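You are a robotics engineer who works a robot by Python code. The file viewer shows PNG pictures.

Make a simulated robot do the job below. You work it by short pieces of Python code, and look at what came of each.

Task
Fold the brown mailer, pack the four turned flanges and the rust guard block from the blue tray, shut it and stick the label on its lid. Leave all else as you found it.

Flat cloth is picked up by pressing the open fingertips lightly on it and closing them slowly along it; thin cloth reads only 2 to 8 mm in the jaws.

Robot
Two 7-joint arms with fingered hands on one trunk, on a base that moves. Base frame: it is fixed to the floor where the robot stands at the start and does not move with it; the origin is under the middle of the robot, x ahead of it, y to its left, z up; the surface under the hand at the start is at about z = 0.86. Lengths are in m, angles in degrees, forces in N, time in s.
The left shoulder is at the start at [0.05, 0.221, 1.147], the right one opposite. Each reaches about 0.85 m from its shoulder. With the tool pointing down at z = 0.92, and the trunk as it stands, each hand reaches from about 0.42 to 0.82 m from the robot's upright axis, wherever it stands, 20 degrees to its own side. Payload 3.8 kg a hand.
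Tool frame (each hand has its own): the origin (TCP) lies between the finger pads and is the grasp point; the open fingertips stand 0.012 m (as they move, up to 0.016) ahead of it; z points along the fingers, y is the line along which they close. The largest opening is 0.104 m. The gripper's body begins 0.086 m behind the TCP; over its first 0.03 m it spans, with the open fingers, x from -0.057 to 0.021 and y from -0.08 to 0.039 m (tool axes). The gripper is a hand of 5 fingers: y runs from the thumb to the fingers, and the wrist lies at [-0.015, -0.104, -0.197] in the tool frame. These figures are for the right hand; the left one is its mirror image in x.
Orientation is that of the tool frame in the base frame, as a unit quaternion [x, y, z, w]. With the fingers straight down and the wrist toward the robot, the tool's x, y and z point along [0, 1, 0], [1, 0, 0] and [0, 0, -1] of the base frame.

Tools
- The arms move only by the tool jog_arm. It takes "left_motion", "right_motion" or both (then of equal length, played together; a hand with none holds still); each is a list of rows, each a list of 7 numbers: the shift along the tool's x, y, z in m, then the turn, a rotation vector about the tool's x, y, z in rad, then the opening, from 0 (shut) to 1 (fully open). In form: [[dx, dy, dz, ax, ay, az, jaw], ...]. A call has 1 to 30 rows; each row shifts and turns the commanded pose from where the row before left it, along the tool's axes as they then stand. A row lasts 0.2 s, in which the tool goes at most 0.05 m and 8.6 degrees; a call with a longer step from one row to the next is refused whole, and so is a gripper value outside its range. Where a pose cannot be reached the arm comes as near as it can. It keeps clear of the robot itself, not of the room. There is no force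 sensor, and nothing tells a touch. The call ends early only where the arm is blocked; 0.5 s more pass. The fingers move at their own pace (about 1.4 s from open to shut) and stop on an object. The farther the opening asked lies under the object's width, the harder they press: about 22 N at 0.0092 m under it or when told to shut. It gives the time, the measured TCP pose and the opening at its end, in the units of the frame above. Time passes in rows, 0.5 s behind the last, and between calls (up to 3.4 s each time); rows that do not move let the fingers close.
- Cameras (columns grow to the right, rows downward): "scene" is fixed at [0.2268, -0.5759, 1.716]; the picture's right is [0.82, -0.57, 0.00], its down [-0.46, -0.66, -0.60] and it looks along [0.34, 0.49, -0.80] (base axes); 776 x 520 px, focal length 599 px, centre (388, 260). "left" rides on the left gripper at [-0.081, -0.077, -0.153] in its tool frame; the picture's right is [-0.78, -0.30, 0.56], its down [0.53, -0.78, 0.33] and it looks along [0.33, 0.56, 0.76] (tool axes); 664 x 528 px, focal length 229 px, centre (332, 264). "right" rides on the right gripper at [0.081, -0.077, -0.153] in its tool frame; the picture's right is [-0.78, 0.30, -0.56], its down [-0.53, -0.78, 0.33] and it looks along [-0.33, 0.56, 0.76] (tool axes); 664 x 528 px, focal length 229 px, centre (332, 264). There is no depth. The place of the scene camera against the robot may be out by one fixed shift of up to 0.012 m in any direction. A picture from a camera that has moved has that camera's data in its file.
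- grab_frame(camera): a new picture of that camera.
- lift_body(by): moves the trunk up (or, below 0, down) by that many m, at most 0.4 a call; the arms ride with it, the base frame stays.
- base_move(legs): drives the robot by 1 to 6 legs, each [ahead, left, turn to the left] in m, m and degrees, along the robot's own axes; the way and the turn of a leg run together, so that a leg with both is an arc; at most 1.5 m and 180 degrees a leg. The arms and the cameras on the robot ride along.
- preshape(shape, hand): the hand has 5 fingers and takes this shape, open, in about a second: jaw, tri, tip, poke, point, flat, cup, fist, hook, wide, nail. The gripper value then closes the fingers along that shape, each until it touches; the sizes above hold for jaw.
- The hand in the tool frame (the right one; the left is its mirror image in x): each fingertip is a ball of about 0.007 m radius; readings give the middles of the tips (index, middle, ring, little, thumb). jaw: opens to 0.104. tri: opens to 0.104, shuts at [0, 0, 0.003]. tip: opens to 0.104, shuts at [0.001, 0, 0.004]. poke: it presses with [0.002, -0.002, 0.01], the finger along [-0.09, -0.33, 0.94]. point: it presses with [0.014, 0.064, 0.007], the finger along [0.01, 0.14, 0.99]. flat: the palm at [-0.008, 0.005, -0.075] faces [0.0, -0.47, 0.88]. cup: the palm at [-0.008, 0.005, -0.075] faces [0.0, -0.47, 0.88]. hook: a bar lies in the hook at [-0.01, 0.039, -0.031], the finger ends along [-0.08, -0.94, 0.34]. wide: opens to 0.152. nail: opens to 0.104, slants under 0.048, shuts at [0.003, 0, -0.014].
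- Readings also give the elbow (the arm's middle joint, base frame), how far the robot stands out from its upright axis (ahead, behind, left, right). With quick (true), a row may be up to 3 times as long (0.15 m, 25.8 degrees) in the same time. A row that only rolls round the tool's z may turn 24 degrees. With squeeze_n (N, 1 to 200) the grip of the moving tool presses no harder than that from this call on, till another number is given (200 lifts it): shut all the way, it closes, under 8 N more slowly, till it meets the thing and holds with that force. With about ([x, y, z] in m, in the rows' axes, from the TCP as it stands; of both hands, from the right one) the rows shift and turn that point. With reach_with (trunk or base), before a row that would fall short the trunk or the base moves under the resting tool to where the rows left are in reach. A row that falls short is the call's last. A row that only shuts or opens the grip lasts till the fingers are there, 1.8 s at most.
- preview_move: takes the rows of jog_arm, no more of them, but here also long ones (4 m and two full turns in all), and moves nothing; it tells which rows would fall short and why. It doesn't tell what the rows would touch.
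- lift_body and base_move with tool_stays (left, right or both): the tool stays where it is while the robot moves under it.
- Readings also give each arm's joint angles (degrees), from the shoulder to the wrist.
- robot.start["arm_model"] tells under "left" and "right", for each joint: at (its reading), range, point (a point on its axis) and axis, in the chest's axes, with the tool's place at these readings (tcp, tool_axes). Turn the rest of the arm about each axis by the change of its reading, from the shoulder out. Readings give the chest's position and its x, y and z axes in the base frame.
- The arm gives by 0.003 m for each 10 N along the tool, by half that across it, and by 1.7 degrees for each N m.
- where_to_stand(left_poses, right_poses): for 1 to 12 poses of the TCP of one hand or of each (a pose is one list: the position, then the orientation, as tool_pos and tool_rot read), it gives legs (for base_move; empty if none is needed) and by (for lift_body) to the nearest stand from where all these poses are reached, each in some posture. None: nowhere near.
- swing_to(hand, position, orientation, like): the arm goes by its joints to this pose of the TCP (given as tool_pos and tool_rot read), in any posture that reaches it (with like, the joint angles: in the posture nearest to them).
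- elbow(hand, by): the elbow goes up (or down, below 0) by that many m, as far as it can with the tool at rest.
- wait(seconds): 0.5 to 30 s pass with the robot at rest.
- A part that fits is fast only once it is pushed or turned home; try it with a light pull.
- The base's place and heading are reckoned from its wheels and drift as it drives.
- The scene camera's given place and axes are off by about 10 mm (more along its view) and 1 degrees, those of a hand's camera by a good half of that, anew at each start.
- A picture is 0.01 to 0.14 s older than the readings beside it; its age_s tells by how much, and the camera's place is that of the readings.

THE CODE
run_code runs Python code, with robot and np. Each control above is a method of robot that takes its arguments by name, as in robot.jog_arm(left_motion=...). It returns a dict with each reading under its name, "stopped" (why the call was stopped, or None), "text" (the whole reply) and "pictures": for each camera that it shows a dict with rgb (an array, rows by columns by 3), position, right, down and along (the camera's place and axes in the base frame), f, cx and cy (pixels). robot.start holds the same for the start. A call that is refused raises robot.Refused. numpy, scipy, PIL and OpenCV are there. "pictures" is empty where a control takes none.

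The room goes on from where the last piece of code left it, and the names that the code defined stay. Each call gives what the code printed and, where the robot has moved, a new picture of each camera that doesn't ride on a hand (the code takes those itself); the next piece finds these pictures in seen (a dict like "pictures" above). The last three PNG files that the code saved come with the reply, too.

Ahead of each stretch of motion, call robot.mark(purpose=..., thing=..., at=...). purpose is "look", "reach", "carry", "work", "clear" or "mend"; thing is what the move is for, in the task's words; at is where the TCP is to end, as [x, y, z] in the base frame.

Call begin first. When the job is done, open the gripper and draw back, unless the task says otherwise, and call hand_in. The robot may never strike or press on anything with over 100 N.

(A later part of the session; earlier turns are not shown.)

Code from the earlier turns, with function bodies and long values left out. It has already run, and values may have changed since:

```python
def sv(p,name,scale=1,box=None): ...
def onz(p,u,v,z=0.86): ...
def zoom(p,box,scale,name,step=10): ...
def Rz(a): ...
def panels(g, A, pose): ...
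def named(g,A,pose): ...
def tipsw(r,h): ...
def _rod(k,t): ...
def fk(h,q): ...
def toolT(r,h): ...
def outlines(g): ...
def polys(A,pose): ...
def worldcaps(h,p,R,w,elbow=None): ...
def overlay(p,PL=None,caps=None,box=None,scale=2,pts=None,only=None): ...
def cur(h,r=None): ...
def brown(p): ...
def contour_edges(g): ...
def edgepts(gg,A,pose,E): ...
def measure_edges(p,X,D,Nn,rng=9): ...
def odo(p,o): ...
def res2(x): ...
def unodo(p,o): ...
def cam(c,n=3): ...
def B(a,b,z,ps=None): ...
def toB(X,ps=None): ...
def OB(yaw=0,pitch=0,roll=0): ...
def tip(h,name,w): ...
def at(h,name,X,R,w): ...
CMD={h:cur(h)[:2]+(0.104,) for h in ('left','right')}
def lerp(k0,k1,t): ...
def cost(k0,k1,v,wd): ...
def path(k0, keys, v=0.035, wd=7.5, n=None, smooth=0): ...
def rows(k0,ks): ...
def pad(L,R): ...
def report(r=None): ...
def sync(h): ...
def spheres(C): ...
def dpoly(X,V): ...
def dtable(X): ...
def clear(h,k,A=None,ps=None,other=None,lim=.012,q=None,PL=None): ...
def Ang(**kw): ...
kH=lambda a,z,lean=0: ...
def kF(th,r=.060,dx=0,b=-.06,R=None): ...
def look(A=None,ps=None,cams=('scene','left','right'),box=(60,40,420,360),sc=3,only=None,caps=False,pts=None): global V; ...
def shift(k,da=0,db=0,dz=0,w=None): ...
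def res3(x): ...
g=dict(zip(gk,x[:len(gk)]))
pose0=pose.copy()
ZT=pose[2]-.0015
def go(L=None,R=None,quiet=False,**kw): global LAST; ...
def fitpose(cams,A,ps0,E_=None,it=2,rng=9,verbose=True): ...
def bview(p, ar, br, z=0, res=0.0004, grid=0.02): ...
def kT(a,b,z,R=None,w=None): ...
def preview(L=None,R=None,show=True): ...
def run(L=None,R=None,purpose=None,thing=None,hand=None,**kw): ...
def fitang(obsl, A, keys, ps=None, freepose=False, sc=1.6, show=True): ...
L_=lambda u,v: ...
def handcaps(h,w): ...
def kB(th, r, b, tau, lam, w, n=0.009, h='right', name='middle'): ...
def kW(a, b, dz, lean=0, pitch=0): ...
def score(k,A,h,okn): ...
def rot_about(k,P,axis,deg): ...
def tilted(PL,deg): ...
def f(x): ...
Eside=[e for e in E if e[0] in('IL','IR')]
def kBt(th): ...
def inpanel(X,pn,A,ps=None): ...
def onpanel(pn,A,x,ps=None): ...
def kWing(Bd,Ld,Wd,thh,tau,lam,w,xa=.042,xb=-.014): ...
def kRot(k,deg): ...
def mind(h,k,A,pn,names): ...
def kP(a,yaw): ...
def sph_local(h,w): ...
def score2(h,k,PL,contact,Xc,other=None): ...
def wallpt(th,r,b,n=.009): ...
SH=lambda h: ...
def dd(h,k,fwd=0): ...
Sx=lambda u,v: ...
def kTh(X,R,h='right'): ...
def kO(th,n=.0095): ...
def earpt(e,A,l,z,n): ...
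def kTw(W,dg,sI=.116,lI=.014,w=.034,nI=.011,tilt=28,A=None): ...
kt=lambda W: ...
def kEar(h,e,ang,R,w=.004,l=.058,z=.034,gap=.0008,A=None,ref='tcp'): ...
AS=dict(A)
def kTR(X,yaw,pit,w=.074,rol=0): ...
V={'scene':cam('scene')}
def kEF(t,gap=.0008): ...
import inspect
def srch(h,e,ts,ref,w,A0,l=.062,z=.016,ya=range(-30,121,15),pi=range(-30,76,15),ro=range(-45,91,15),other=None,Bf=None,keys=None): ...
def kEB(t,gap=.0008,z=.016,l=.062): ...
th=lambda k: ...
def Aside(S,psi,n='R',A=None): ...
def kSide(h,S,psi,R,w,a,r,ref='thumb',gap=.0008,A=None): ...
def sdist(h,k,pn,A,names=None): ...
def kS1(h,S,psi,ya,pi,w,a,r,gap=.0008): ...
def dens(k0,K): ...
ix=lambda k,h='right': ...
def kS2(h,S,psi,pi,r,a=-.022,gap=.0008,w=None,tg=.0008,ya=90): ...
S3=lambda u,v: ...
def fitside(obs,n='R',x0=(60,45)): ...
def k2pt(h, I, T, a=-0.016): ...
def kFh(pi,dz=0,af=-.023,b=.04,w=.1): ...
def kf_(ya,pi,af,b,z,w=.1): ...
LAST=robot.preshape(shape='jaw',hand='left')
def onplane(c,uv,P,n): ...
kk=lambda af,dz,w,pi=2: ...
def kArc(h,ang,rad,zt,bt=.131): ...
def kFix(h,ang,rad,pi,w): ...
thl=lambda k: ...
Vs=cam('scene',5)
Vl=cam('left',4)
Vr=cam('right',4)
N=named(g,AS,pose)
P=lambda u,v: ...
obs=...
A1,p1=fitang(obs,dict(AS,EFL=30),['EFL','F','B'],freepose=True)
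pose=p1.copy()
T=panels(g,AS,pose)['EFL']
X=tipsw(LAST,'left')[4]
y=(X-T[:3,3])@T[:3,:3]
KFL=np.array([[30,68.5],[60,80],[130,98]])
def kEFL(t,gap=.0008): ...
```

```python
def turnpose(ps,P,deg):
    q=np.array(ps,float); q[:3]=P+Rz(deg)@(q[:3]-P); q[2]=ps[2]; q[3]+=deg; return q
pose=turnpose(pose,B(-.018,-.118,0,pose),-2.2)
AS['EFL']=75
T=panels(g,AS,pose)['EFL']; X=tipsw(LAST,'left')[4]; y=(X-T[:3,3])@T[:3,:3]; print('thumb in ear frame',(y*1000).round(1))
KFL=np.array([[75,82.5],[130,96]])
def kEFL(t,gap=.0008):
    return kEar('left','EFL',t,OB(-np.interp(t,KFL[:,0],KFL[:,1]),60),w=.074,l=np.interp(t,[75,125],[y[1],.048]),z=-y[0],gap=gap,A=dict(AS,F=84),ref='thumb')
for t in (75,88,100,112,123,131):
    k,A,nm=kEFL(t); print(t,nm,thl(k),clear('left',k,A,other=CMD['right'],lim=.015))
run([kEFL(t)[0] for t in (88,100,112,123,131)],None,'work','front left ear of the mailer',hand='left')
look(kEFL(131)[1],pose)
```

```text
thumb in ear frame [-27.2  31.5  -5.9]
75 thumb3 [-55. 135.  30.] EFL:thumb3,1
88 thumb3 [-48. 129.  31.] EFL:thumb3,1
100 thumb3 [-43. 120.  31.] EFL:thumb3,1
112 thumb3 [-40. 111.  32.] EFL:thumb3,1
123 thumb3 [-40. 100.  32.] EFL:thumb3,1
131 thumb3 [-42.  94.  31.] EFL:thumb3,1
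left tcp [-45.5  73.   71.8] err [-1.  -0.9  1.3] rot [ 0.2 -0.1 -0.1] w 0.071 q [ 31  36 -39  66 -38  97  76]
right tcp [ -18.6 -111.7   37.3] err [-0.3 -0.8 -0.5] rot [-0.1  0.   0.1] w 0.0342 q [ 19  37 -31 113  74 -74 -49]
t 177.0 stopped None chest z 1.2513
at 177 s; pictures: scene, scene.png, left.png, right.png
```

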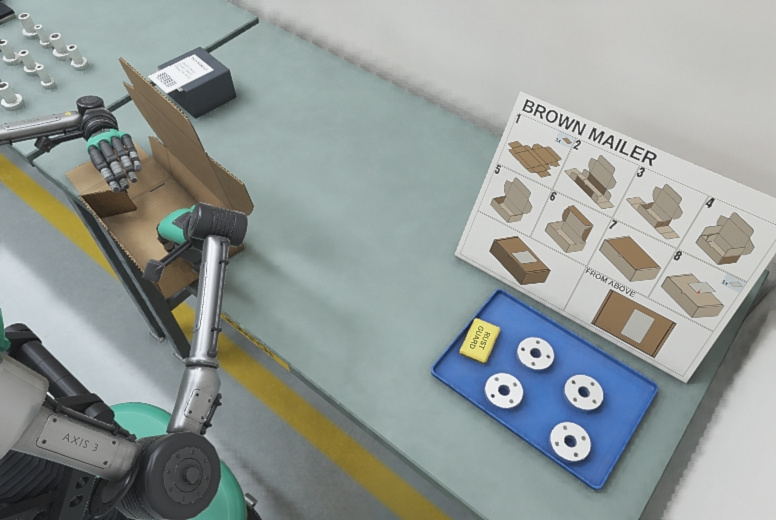

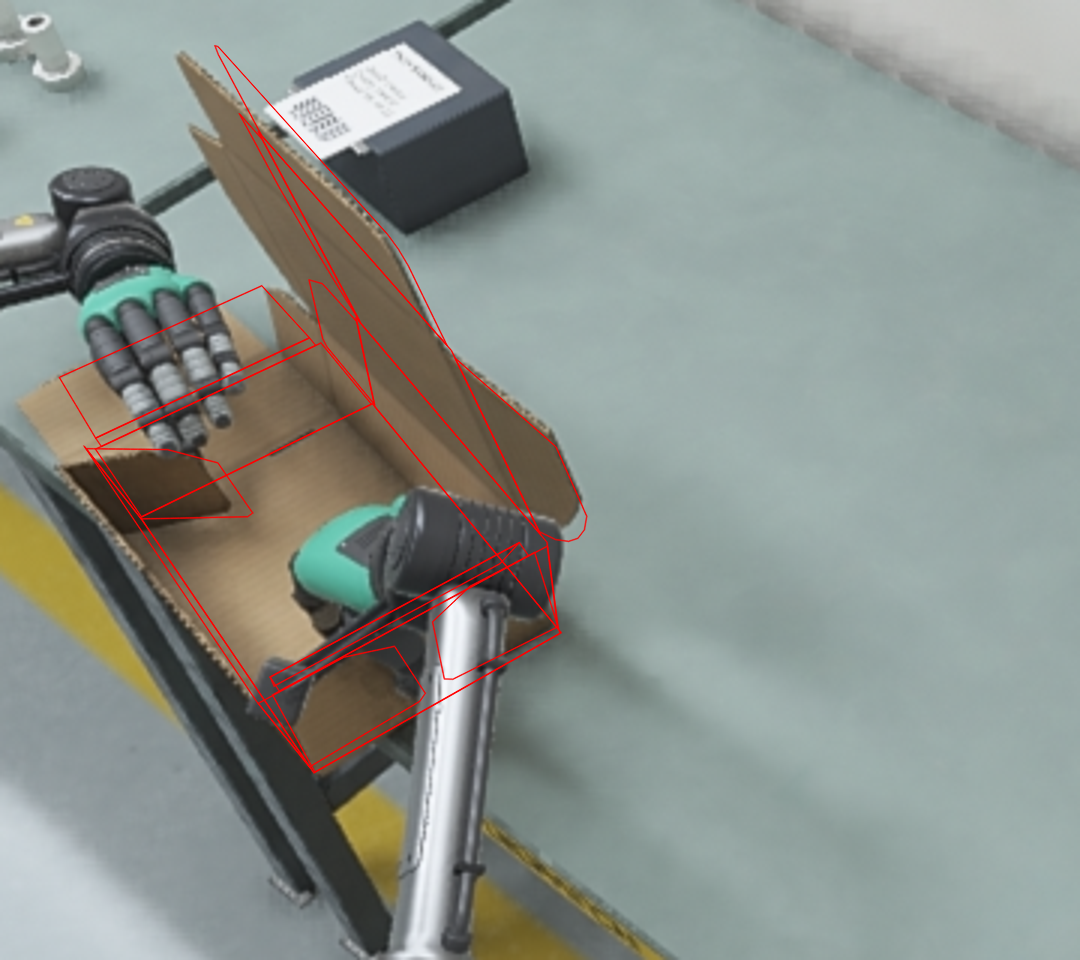

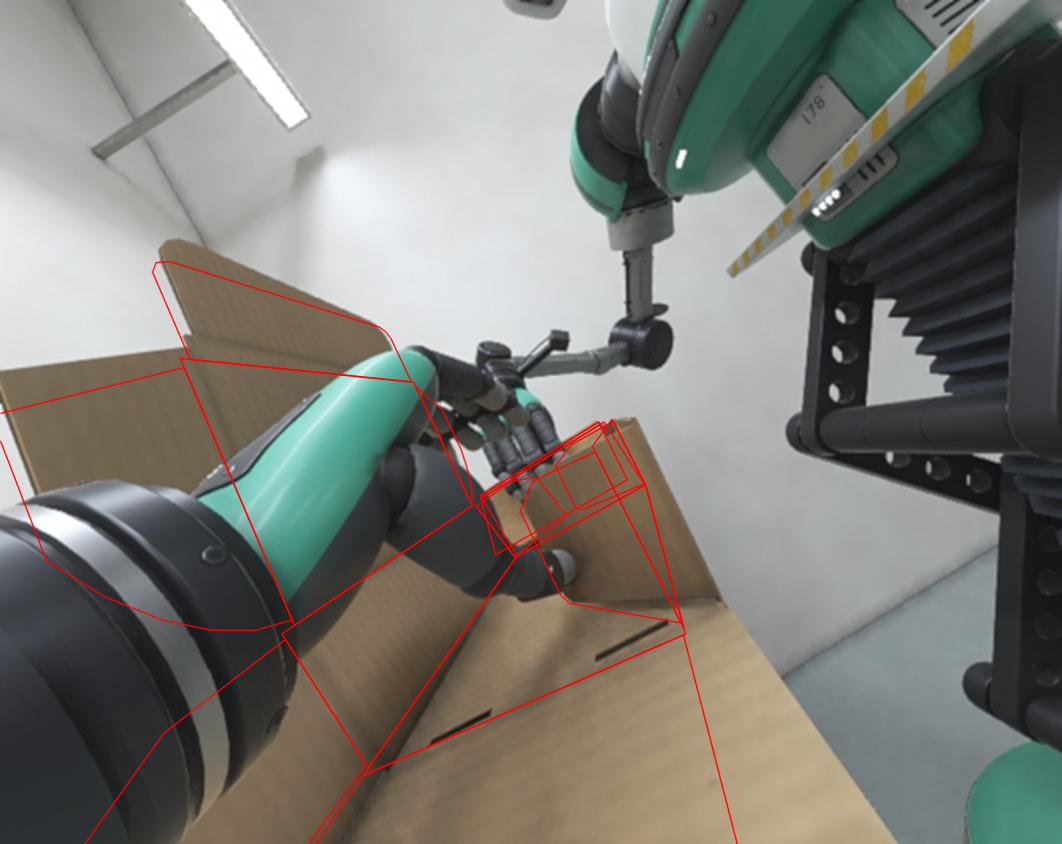

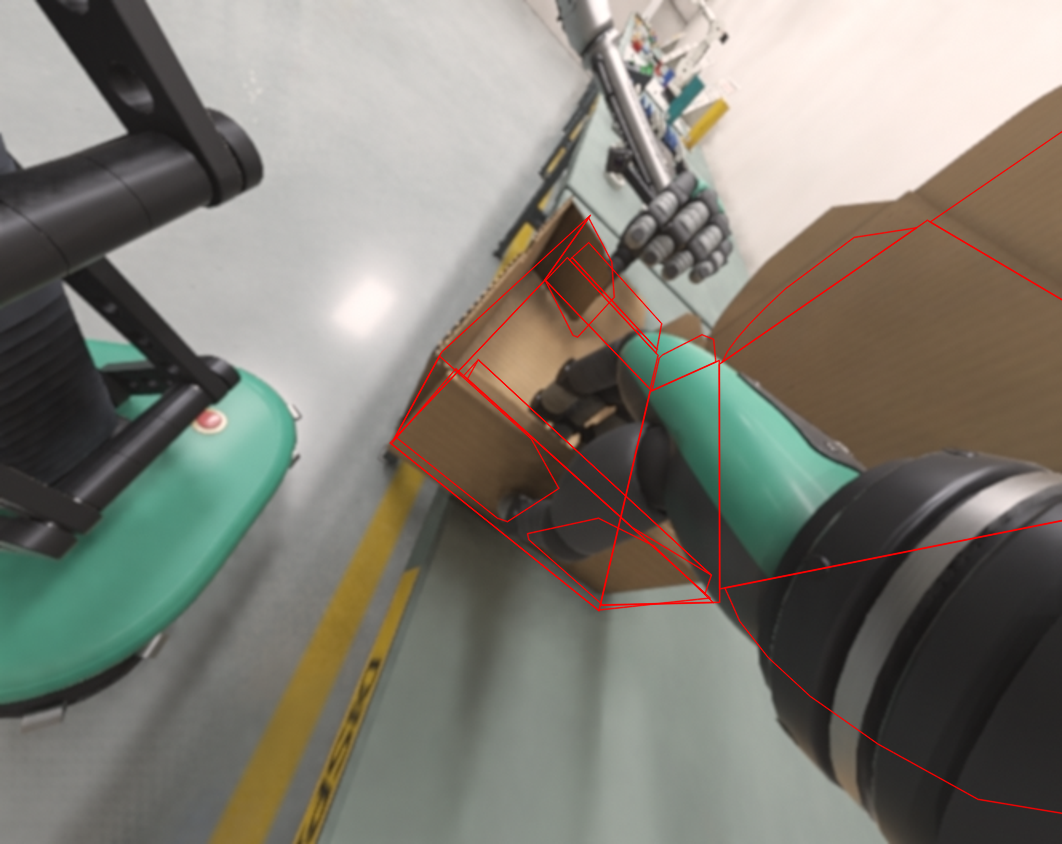

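```python
Vs,Vl,Vr=V['scene'],V['left'],V['right']
obs=[(Vl,('base',-g['s1'],g['sb']),L_(668,623)),(Vl,('base',-g['s0'],g['sb']),L_(596,658)),(Vl,('base',g['s0'],g['sb']),L_(490,712)),(Vl,('base',g['s1'],g['sb']),L_(431,743)),(Vl,('base',-g['D2'],g['W2']),L_(722,603)),
(Vs,('base',g['s0'],g['sb']),S3(271,455)),(Vs,('base',g['s1'],g['sb']),S3(314,430)),(Vs,'iFL',S3(18,401)),(Vs,('EBL',g['ec'],g['Le']),S3(267,288)),(Vs,('EFL',-g['e1'],g['Le']),S3(231,508)),(Vs,('F',-g['Hf'],g['We']),S3(62,465)),(Vl,('F',-g['Hf'],g['We']),L_(634,418)),(Vr,('base',-g['D2'],-g['W2']),L_(387,452)),(Vr,('EFL',-g['e1'],g['Le']),L_(575,320))]
A1,p1=fitang(obs,dict(AS,EFL=120),['EFL','F','B'],freepose=True)
print((toB(p1[:3],pose0)*1000).round(1),p1[3]-pose0[3])
T=panels(g,A1,p1)['EFL']; X=tipsw(LAST,'left')[4]; y=(X-T[:3,3])@T[:3,:3]; print('thumb in ear frame',(y*1000).round(1))
```

```text
{'EFL': 121.8, 'F': 83.3, 'B': 85.1} [-8.1  0.1  4.6] res [-0.5  0.1  0.7  0.5  0.3  0.7  0.3  0.1  3.4  0.5  1.2  0.5  1.1  0.8  0.3  0.5  0.3  0.9  1.3  0.3 -1.   0.6  0.4  1.1 -0.   0.3  0.5  3.8]
[-100.1   40.3    0. ] -8.98422786176053
thumb in ear frame [-25.2  60.2  -9.4]
at 177 s; pictures: none, as the robot has not moved
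```

```python
pose=p1.copy(); AS.update(F=83.5,B=85,EFL=122)
zoom(Vs,(135,35,250,125),9,'a.png')
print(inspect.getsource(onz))
for nm,uv in dict(bbr=(528,170),bfr=(407,233)).items(): print(nm,(toB(onz(Vs,S3(*uv),ZT),pose0)*1000).round())
for z in (.06,.07,.08,.09): print(z,[(toB(onz(Vs,S3(*uv),ZT+z),pose0)[:2]*1000).round().tolist() for uv in [(513,92),(419,21),(378,153),(295,82),(405,43),(461,89),(320,160),(264,108)]])
```

```text
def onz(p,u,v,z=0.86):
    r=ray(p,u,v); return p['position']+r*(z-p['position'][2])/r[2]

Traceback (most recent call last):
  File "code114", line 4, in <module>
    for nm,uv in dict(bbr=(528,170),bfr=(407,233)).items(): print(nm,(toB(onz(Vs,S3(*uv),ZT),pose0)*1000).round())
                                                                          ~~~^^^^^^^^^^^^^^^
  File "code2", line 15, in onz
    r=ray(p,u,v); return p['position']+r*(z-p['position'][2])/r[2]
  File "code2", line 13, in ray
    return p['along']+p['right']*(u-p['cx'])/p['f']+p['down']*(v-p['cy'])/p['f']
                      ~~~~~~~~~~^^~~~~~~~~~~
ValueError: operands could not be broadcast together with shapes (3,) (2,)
at 177 s; pictures: a.png
```

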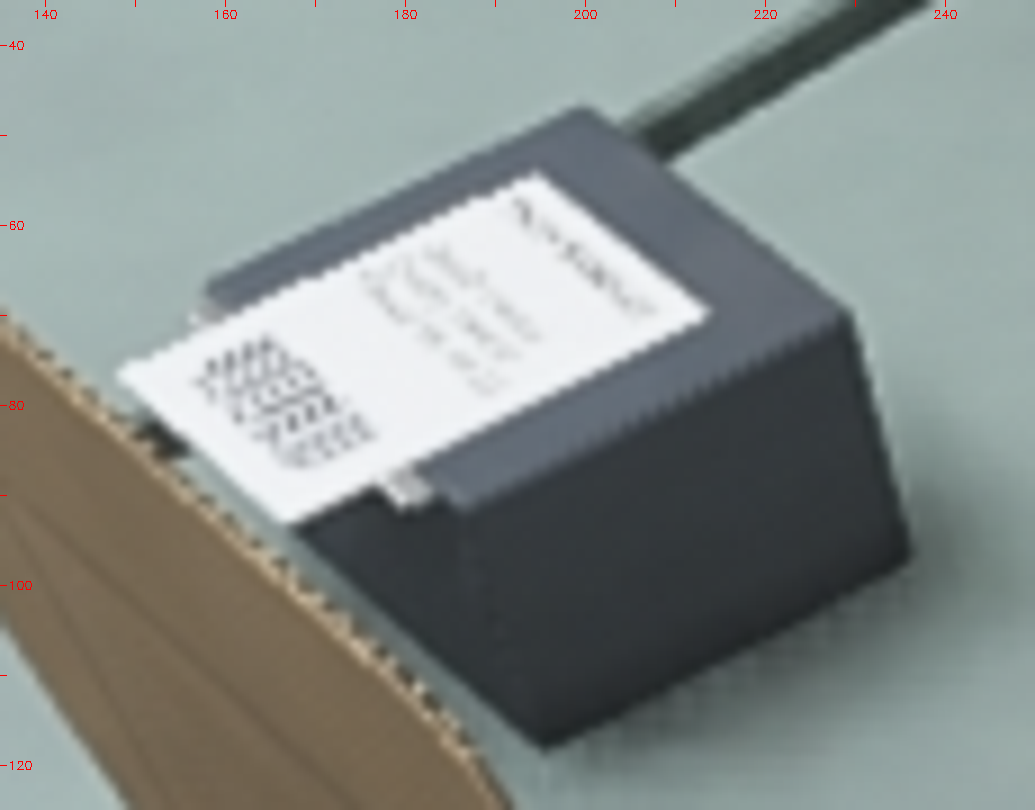

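```python
for nm,uv in dict(bbr=(236.3,96.8),bfr=(195.7,118.3)).items(): print(nm,(toB(onz(Vs,*uv,ZT),pose0)*1000).round())
for z in (.075,.08,.085,.09): print(z,[(toB(onz(Vs,*uv,ZT+z),pose0)[:2]*1000).round().tolist() for uv in [(229.5,70),(199.5,46.5),(186.5,91.5),(157.5,66.5),(194.7,53.8),(214,69.8),(166.7,93.2),(147.8,76.5)]])
```

```text
bbr [249. 237.  -2.]
bfr [144. 253.  -1.]
0.075 [[246.0, 232.0], [264.0, 348.0], [141.0, 248.0], [159.0, 364.0], [239.0, 336.0], [226.0, 259.0], [112.0, 276.0], [124.0, 352.0]]
0.08 [[241.0, 226.0], [260.0, 342.0], [137.0, 242.0], [156.0, 357.0], [235.0, 329.0], [222.0, 253.0], [109.0, 270.0], [121.0, 346.0]]
0.085 [[237.0, 220.0], [255.0, 335.0], [134.0, 236.0], [152.0, 350.0], [231.0, 322.0], [218.0, 246.0], [106.0, 264.0], [117.0, 339.0]]
0.09 [[233.0, 214.0], [251.0, 328.0], [130.0, 230.0], [148.0, 343.0], [227.0, 316.0], [214.0, 240.0], [102.0, 257.0], [114.0, 332.0]]
at 177 s; pictures: none, as the robot has not moved
```

```python
zt=ZT+.071-pose0[2]
dc=[(.144,.253),(.249,.237),(.267,.353),(.162,.369)]
DISP={'dtop':np.array([B(a,b,zt,pose0) for a,b in dc]),'label':np.array([B(a,b,zt+.001,pose0) for a,b in [(.242,.341),(.229,.264),(.115,.281),(.127,.357)]])}
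for i in range(4):
    (a,b),(a2,b2)=dc[i],dc[(i+1)%4]; DISP['d%d'%i]=np.array([B(a,b,0,pose0),B(a2,b2,0,pose0),B(a2,b2,zt,pose0),B(a,b,zt,pose0)])
def clr(h,k,A,**kw): return clear(h,k,PL={**polys(A,pose),**DISP},**kw)
def kEFL(t,gap=.0008):
    return kEar('left','EFL',t,OB(-np.interp(t,[80,122,135],[88,98.5,100]),60),w=.074,l=.058,z=.0255,gap=gap,A=dict(AS,F=83.5),ref='thumb')
run([kEFL(t)[0] for t in (128,133)],None,'work','front left ear of the mailer',hand='left')
KBL=np.array([[0,12,16,58],[60,4,17,62],[100,-10,17,63],[130,-20,17,65]],float)
def kEBL(t,gap=.0008,z=.018,l=.062,w=.1):
    o=[np.interp(t,KBL[:,0],KBL[:,i]) for i in (1,2,3)]
    return kEar('left','EBL',t,OB(-o[0],o[1],-o[2]),w=w,l=l,z=z,gap=gap,A=dict(AS),ref='thumb')
AS['EFL']=89
q=np.array(LAST['left_joint angles'],float)
for t in (0,20,40,60,80,100,115,130):
    k,A,nm=kEBL(t); print(t,nm,thl(k),dd('left',k),clr('left',k,A,other=CMD['right'],q=q,lim=.03))
look(dict(AS,EFL=133),pose,cams=('scene','left'))
```

```text
left tcp [-39.2  64.8  69.3] err [ 0.4 -1.  -0.5] rot [ 0.2 -0.1  0.1] w 0.0754 q [ 28  38 -38  71 -38  94  76]
right tcp [ -19.7 -110.9   37.2] err [-0.5 -0.5 -0.6] rot [-0.3 -0.1  0.2] w 0.0352 q [ 19  36 -31 113  74 -74 -49]
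t 177.8 stopped None chest z 1.2513
0 thumb3 [ 90. 182.  17.] 0.6 q[47, 36, -51, 42, -36, 62, 131] EBL:thumb3,1 SL:thumb3,13 RL:thumb3,21 IL:thumb1,26 dtop:ring1,18 label:palm,8 d0:little1,1 d3:little1,1 table:thumb3,12
20 thumb3 [ 68. 181.  19.] 0.578 q[43, 43, -54, 55, -28, 55, 131] EBL:thumb3,1 SL:thumb3,12 RL:thumb3,19 IL:thumb1,22 label:palm,18 d0:little1,19 d3:little1,19 table:thumb3,14
40 thumb3 [ 48. 172.  21.] 0.556 q[40, 49, -57, 65, -20, 48, 128] EBL:thumb3,1 SL:thumb3,14 RL:thumb1,22 IL:thumb1,27 table:thumb3,15
60 thumb3 [ 33. 157.  22.] 0.534 q[37, 54, -60, 73, -12, 42, 123] EBL:thumb3,1 SL:thumb3,15 table:thumb3,17
80 thumb3 [ 23. 138.  23.] 0.501 q[31, 58, -59, 84, -2, 30, 115] base:thumb3,20 EFL:thumb3,28 EBL:thumb3,1 SL:thumb3,16 WL:index1,30 table:thumb3,18
100 thumb3 [ 20. 117.  23.] 0.474 q[23, 58, -53, 92, 8, 20, 104] base:thumb3,16 EFL:thumb3,21 EBL:thumb3,1 SL:thumb3,17 IL:palm,30 WL:index1,18 table:thumb3,18
115 thumb3 [ 23. 101.  23.] 0.461 q[16, 56, -46, 96, 15, 14, 94] base:thumb3,16 B:index2,27 EFL:thumb1,21 EBL:thumb3,1 SL:thumb1,22 RL:palm,28 IL:palm,28 WL:index1,12 table:thumb3,18
130 thumb3 [30. 86. 23.] 0.453 q[10, 50, -38, 98, 19, 9, 86] base:thumb3,16 B:index1,23 LID:index1,29 EFL:thumb0,26 EBL:thumb3,1 SL:palm,26 RL:palm,26 IL:palm,27 WL:index1,7 table:thumb3,17
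at 178 s; pictures: scene, scene.png, left.png
```

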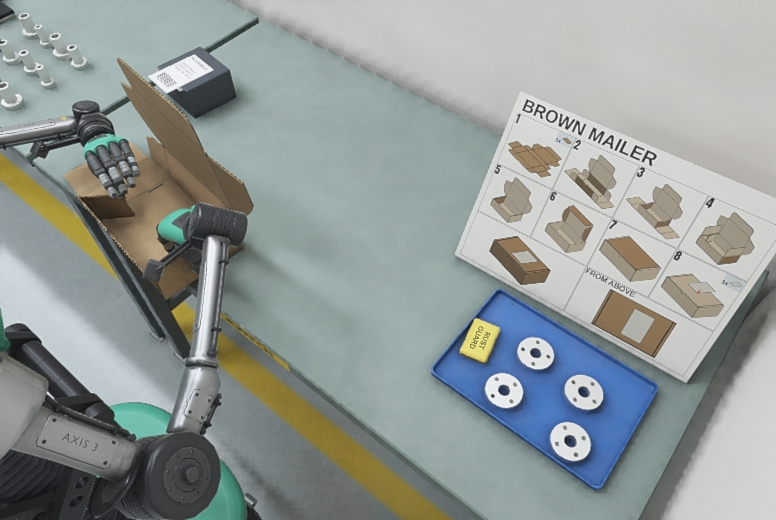

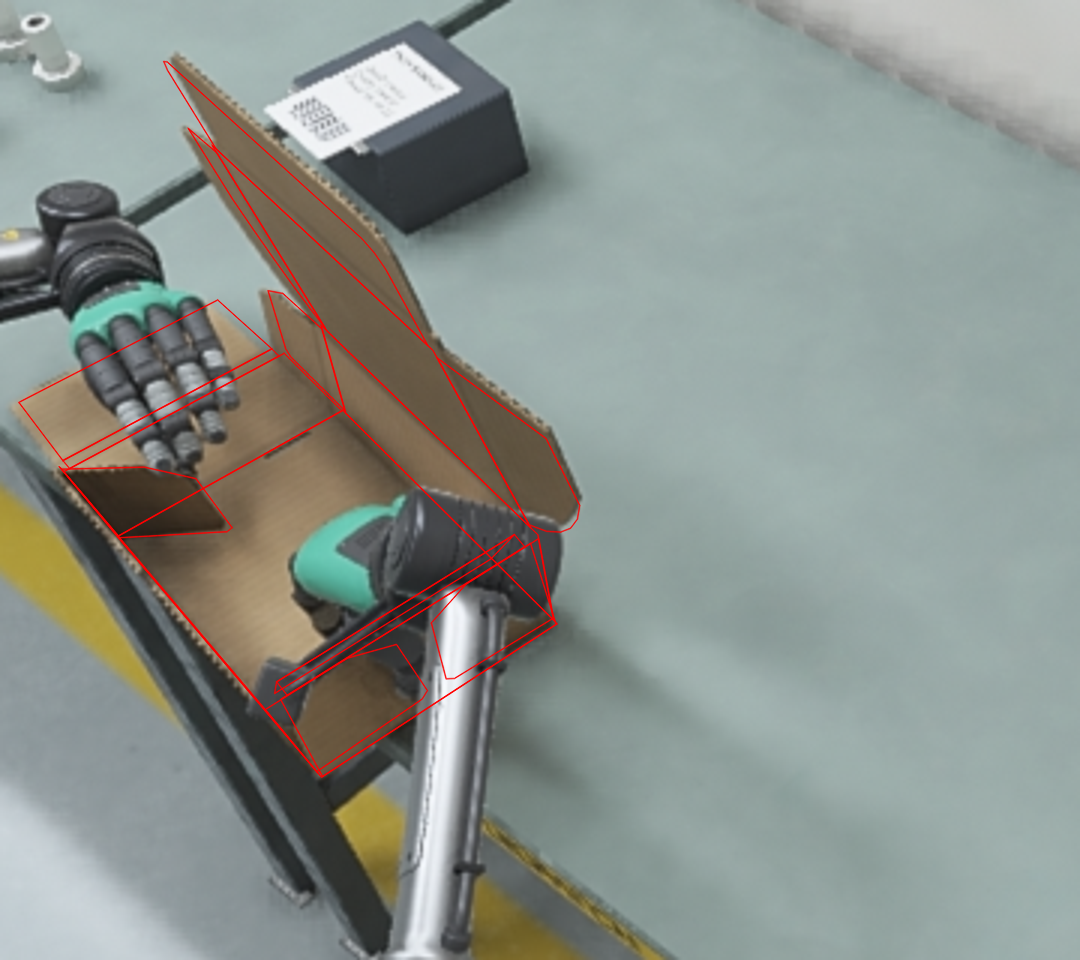

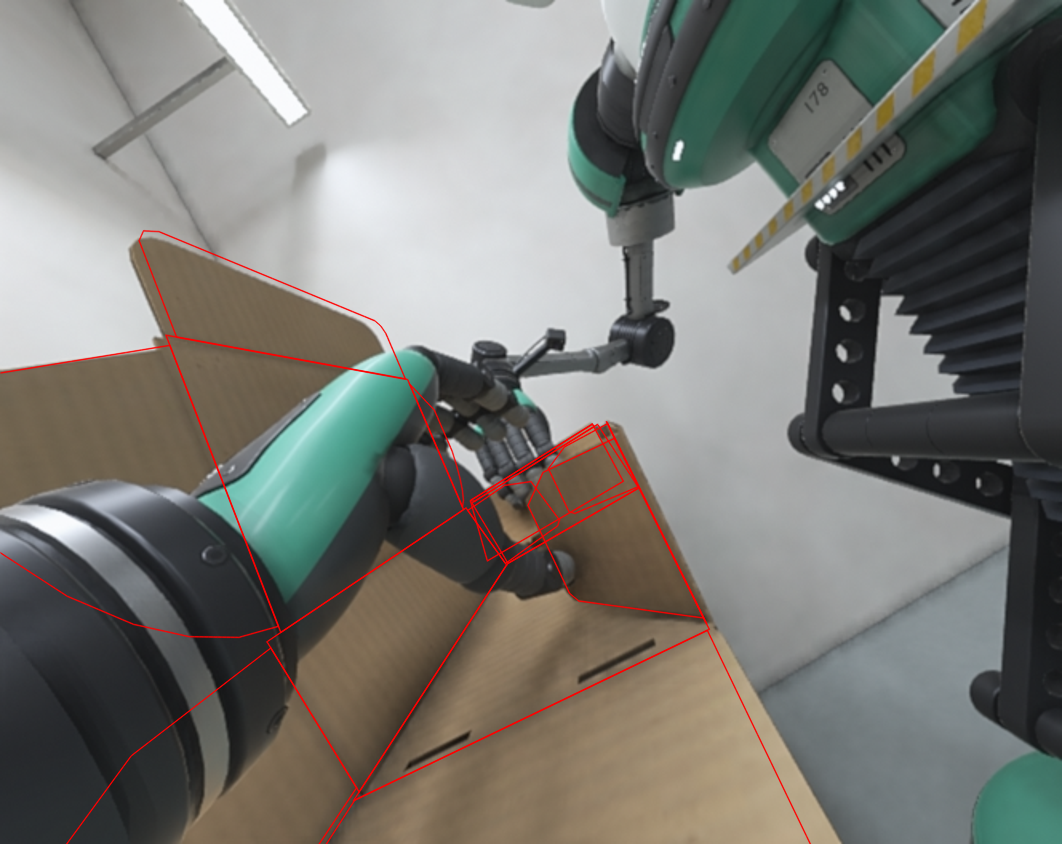

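```python
pose=turnpose(pose,B(-.018,-.118,0,pose),.4); AS.update(B=84,LID=12.3,EFL=89)
KBL=np.array([[0,14,16,56,.044],[30,10,17,58,.06],[60,4,17,62,.08],[100,-10,17,63,.1],[130,-18,16,65,.1]],float)
def kEBL(t,gap=.0008,z=.02,l=.062):
    o=[np.interp(t,KBL[:,0],KBL[:,i]) for i in (1,2,3,4)]
    return kEar('left','EBL',t,OB(-o[0],o[1],-o[2]),w=round(o[3],4),l=l,z=z,gap=gap,A=dict(AS),ref='thumb')
kb0=kEBL(0,.006,l=.06)[0]
r1=kEFL(108)[0]; r2=kEFL(88,.01)[0]
m1=at('left','thumb',B(-0.012,.215,.04,pose),lerp(r2,kb0,.35)[1],.06)
m2=at('left','thumb',B(0.055,.228,.032,pose),lerp(r2,kb0,.85)[1],.046)
m3=at('left','thumb',B(0.099,.215,.024,pose),kb0[1],.044)
Lq=dens(CMD['left'],[r1,r2]+path(r2,[m1,m2,m3,kb0],v=.034,wd=8,smooth=1))
q=np.array(LAST['left_joint angles'],float)
for k in Lq: print(thl(k),dd('left',k),clr('left',k,AS,other=CMD['right'],q=q,lim=.025))
for t in (0,20,40,60,80,100,115,130):
    k,A,nm=kEBL(t); print(t,nm,thl(k),clr('left',k,A,other=CMD['right'],lim=.012))
preview(Lq+[kEBL(t)[0] for t in (20,40,60,80,100,115,130)])
```

```text
[-26. 109.  32.] 0.543 q[30, 42, -42, 69, -32, 91, 73] base:thumb3,25 EFL:thumb1,-9
[-27. 139.  32.] 0.542 q[29, 47, -43, 70, -27, 89, 70] EFL:thumb3,11 SL:thumb3,25
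[-23. 163.  34.] 0.549 q[31, 49, -46, 67, -23, 87, 75] 
[-18. 188.  37.] 0.557 q[33, 51, -48, 64, -20, 86, 80] 
[-10. 204.  37.] 0.564 q[35, 52, -51, 61, -18, 84, 85] 
[  1. 216.  38.] 0.57 q[37, 52, -54, 59, -16, 81, 91] EBL:little3,25
[ 14. 221.  36.] 0.574 q[40, 52, -57, 56, -16, 78, 97] EBL:ring3,9
[ 29. 224.  35.] 0.578 q[43, 51, -60, 55, -15, 74, 103] EBL:middle3,5
[ 47. 225.  32.] 0.583 q[46, 50, -63, 52, -15, 70, 110] EBL:index3,7
[ 68. 224.  30.] 0.589 q[50, 48, -68, 49, -16, 66, 116] EBL:index3,25 IL:thumb3,23 label:little1,21 table:thumb3,24
[ 95. 211.  24.] 0.598 q[54, 43, -72, 44, -16, 63, 122] EBL:thumb3,13 SL:thumb3,24 RL:thumb3,24 IL:thumb3,23 label:ring1,10 d0:little1,22 d3:little1,21 table:little3,11
[ 99. 180.  18.] 0.588 q[54, 44, -75, 49, -14, 57, 123] EBL:thumb1,6 SL:thumb3,19 label:palm,18 d0:little1,22 d3:little1,22 table:little3,4
0 thumb1 [ 93. 182.  19.] EBL:thumb1,1 table:little3,5
20 thumb3 [ 69. 181.  21.] EBL:thumb3,1 table:little3,10
40 thumb3 [ 49. 172.  23.] EBL:thumb3,1
60 thumb3 [ 33. 157.  25.] EBL:thumb3,1
80 thumb3 [ 23. 138.  26.] EBL:thumb3,1
100 thumb3 [ 21. 117.  26.] EBL:thumb3,1
115 thumb3 [ 24. 101.  26.] EBL:thumb3,1 WL:index1,10
130 thumb3 [31. 86. 25.] EBL:thumb3,1 WL:index1,6
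preview(19 rows): every row is in reach
at 178 s; pictures: scene
```

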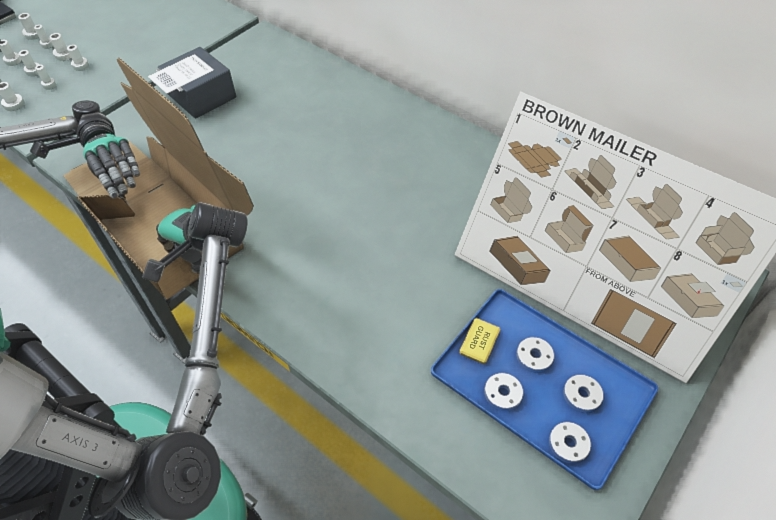

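```python
KBL[0]=[0,12,18,54,.036]; KBL[1]=[30,9,18,57,.056]
def kEBL(t,gap=.0008,z=.026,l=.062):
    o=[np.interp(t,KBL[:,0],KBL[:,i]) for i in (1,2,3,4)]
    return kEar('left','EBL',t,OB(-o[0],o[1],-o[2]),w=round(o[3],4),l=l,z=z,gap=gap,A=dict(AS),ref='thumb')
kb0=kEBL(0,.005,l=.06)[0]
m1=at('left','thumb',B(-0.012,.225,.04,pose),lerp(r2,kb0,.4)[1],.05)
m2=at('left','thumb',B(0.05,.238,.034,pose),lerp(r2,kb0,.9)[1],.036)
m3=at('left','thumb',B(0.097,.207,.028,pose),kb0[1],.036)
Lq=dens(CMD['left'],[r1,r2]+path(r2,[m1,m2,m3,kb0],v=.03,wd=8,smooth=1))
for k in Lq: print(thl(k),dd('left',k),clr('left',k,AS,other=CMD['right'],lim=.025))
for a,b in zip(Lq[-4:-1],Lq[-3:]): print(clr('left',lerp(a,b,.5),AS,lim=.025))
```

```text
[-26. 109.  32.] 0.543 base:thumb3,25 EFL:thumb1,-9
[-27. 139.  32.] 0.542 EFL:thumb3,11 SL:thumb3,25
[-24. 162.  34.] 0.548 
[-20. 186.  36.] 0.555 
[-15. 207.  38.] 0.561 
[ -6. 218.  38.] 0.565 
[  4. 229.  38.] 0.568 
[ 17. 232.  37.] 0.568 EBL:ring3,22
[ 31. 234.  36.] 0.569 EBL:middle3,19
[ 51. 232.  34.] 0.571 EBL:index3,13
[ 72. 223.  31.] 0.574 EBL:thumb3,24 IL:thumb3,24 table:little3,22
[ 93. 205.  28.] 0.578 EBL:thumb3,7 SL:thumb3,25 label:little1,14 table:little3,16
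[100. 180.  24.] 0.573 EBL:thumb1,5 SL:thumb3,24 label:little1,13 table:little3,11
EBL:index3,16
EBL:thumb3,12 RL:thumb3,24 IL:thumb3,23 label:little1,20 table:little3,19
EBL:thumb3,6 SL:thumb3,24 label:little1,13 table:little3,14
at 178 s; pictures: none, as the robot has not moved
```

```python
robot.mark(purpose='reach',thing='back left ear of the mailer',at=[float(v) for v in Lq[-1][0]])
run(Lq[:9],None)
look(AS,pose)
```

```text
left tcp [ 52.4 226.5  52.7] err [-0.  -0.8  1.8] rot [ 0.2 -0.1 -0. ] w 0.0379 q [ 30  50 -37  60 -30  70 113]
right tcp [ -19.5 -110.9   37.2] err [-0.3 -0.5 -0.6] rot [-0.2 -0.1  0.3] w 0.0346 q [ 19  36 -31 113  74 -74 -49]
t 180.1 stopped None chest z 1.2513
at 180 s; pictures: scene, scene.png, left.png, right.png
```

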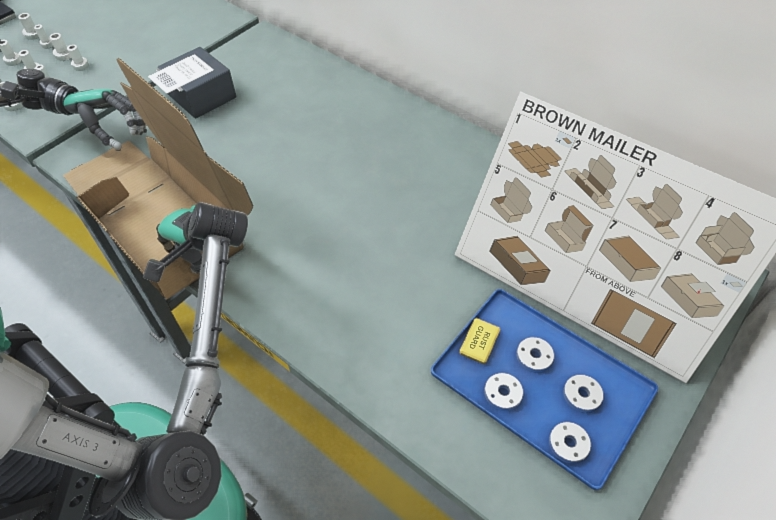

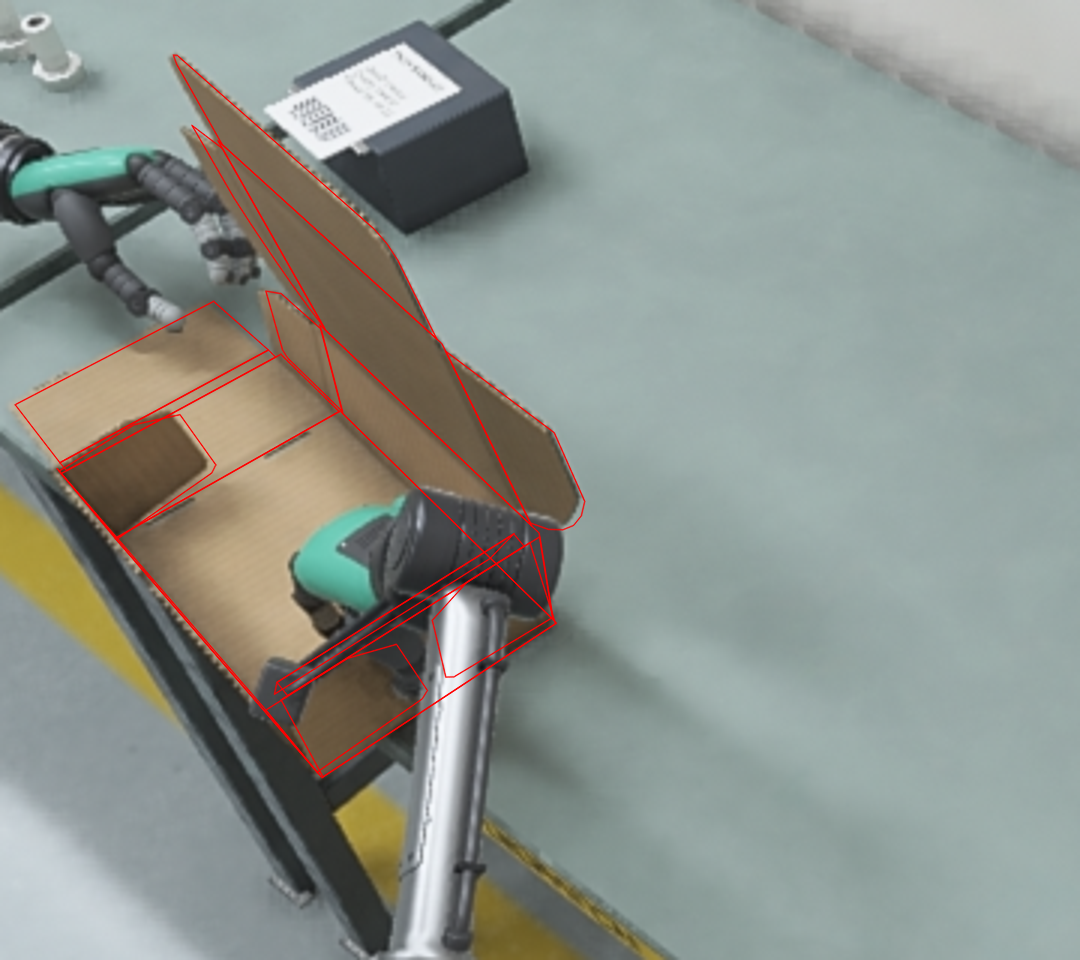

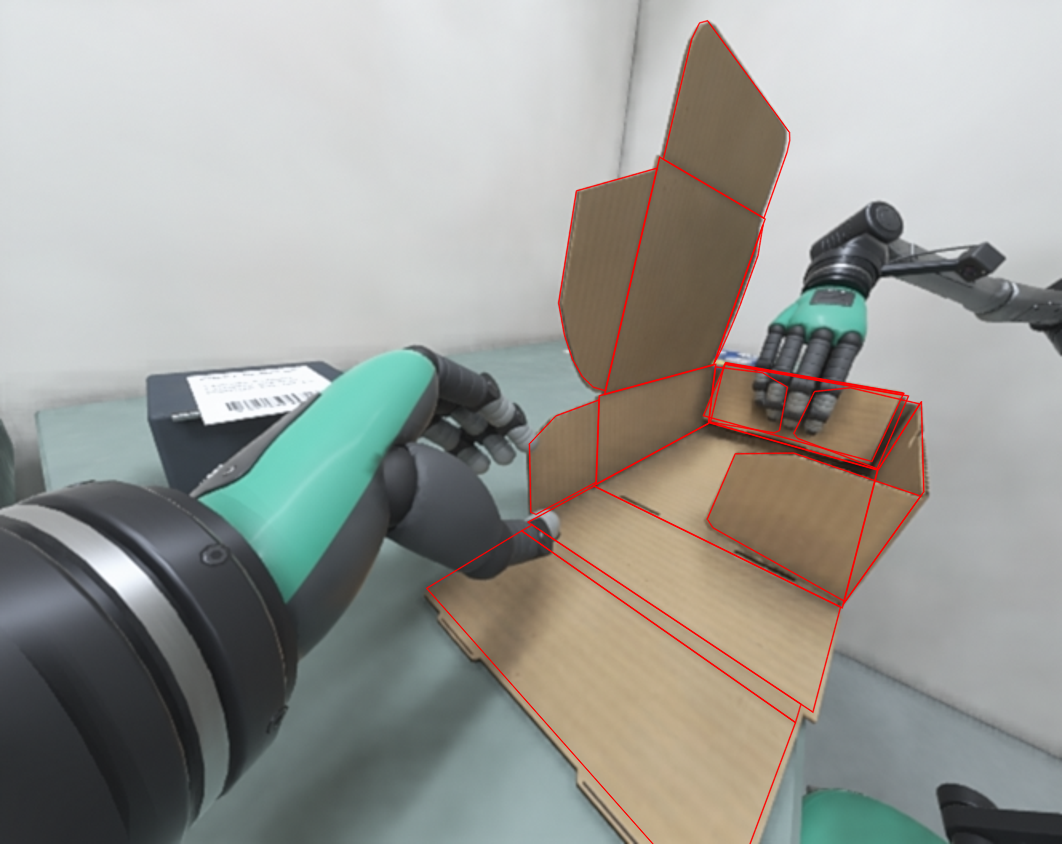

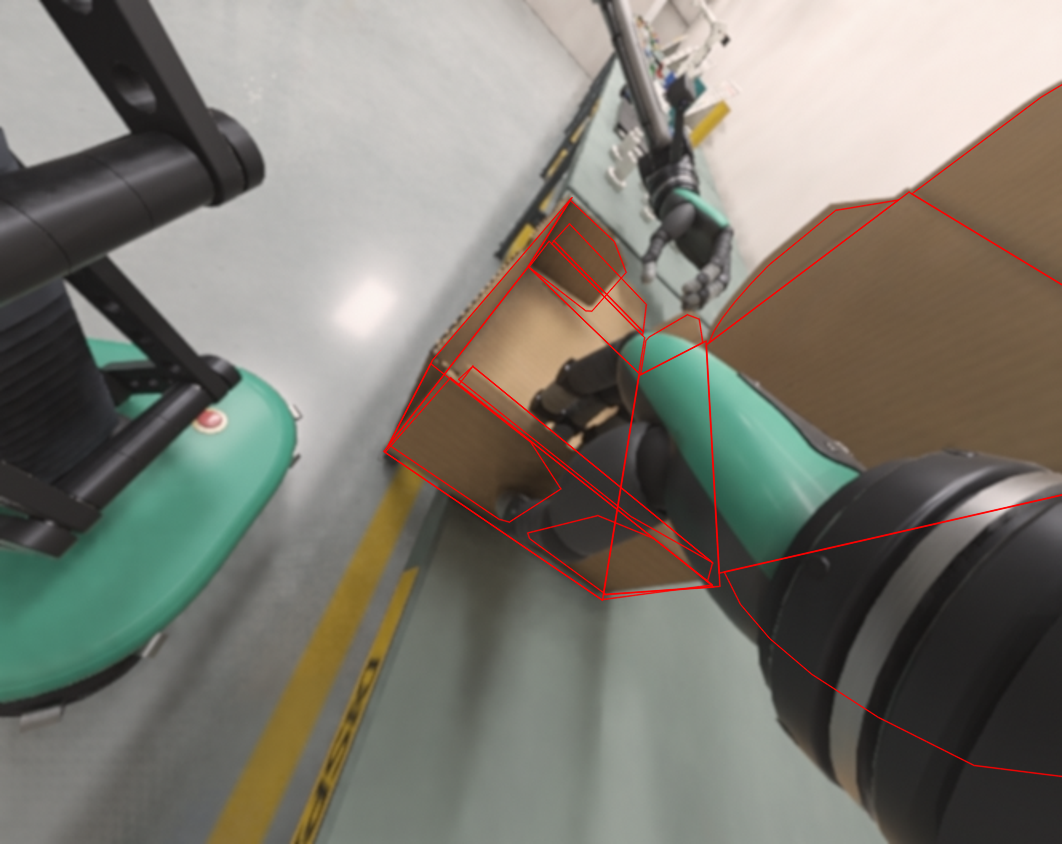

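```python
run(Lq[9:],None)
ps_a=pose.copy(); Pg=B(-.018,-.118,0,pose); K=[]
for dy,t in ((1,5),(3,12),(5,18),(7,25)):
    pose=turnpose(ps_a,Pg,dy); k,A,nm=kEBL(t); K.append(k); print(clr('left',k,A,lim=.012))
run(dens(CMD['left'],K),None,'work','back left ear of the mailer',hand='left')
look(A,pose)
```

```text
left tcp [124.2 174.8  33.9] err [ 1.1 -1.5  0.9] rot [ 0.   0.  -0.4] w 0.0359 q [ 39  43 -46  58 -38  54 132]
right tcp [ -19.6 -110.9   37.3] err [-0.4 -0.5 -0.5] rot [-0.2 -0.1  0.3] w 0.0339 q [ 19  36 -31 113  74 -74 -49]
t 181.5 stopped None chest z 1.2513
EBL:thumb1,1
EBL:thumb1,1
EBL:thumb3,1
EBL:thumb3,1
left tcp [ 95.5 173.9  39.8] err [-0.  -1.7  0.6] rot [ 0.2 -0.2 -0. ] w 0.053 q [ 17  57 -35  83 -29  39 130]
right tcp [ -18.9 -110.    37.4] err [-0.7  0.2 -0.4] rot [-0.1 -0.1  0.3] w 0.0339 q [ 19  36 -31 113  74 -74 -49]
t 182.8 stopped None chest z 1.2514
at 183 s; pictures: scene, scene.png, left.png, right.png
```

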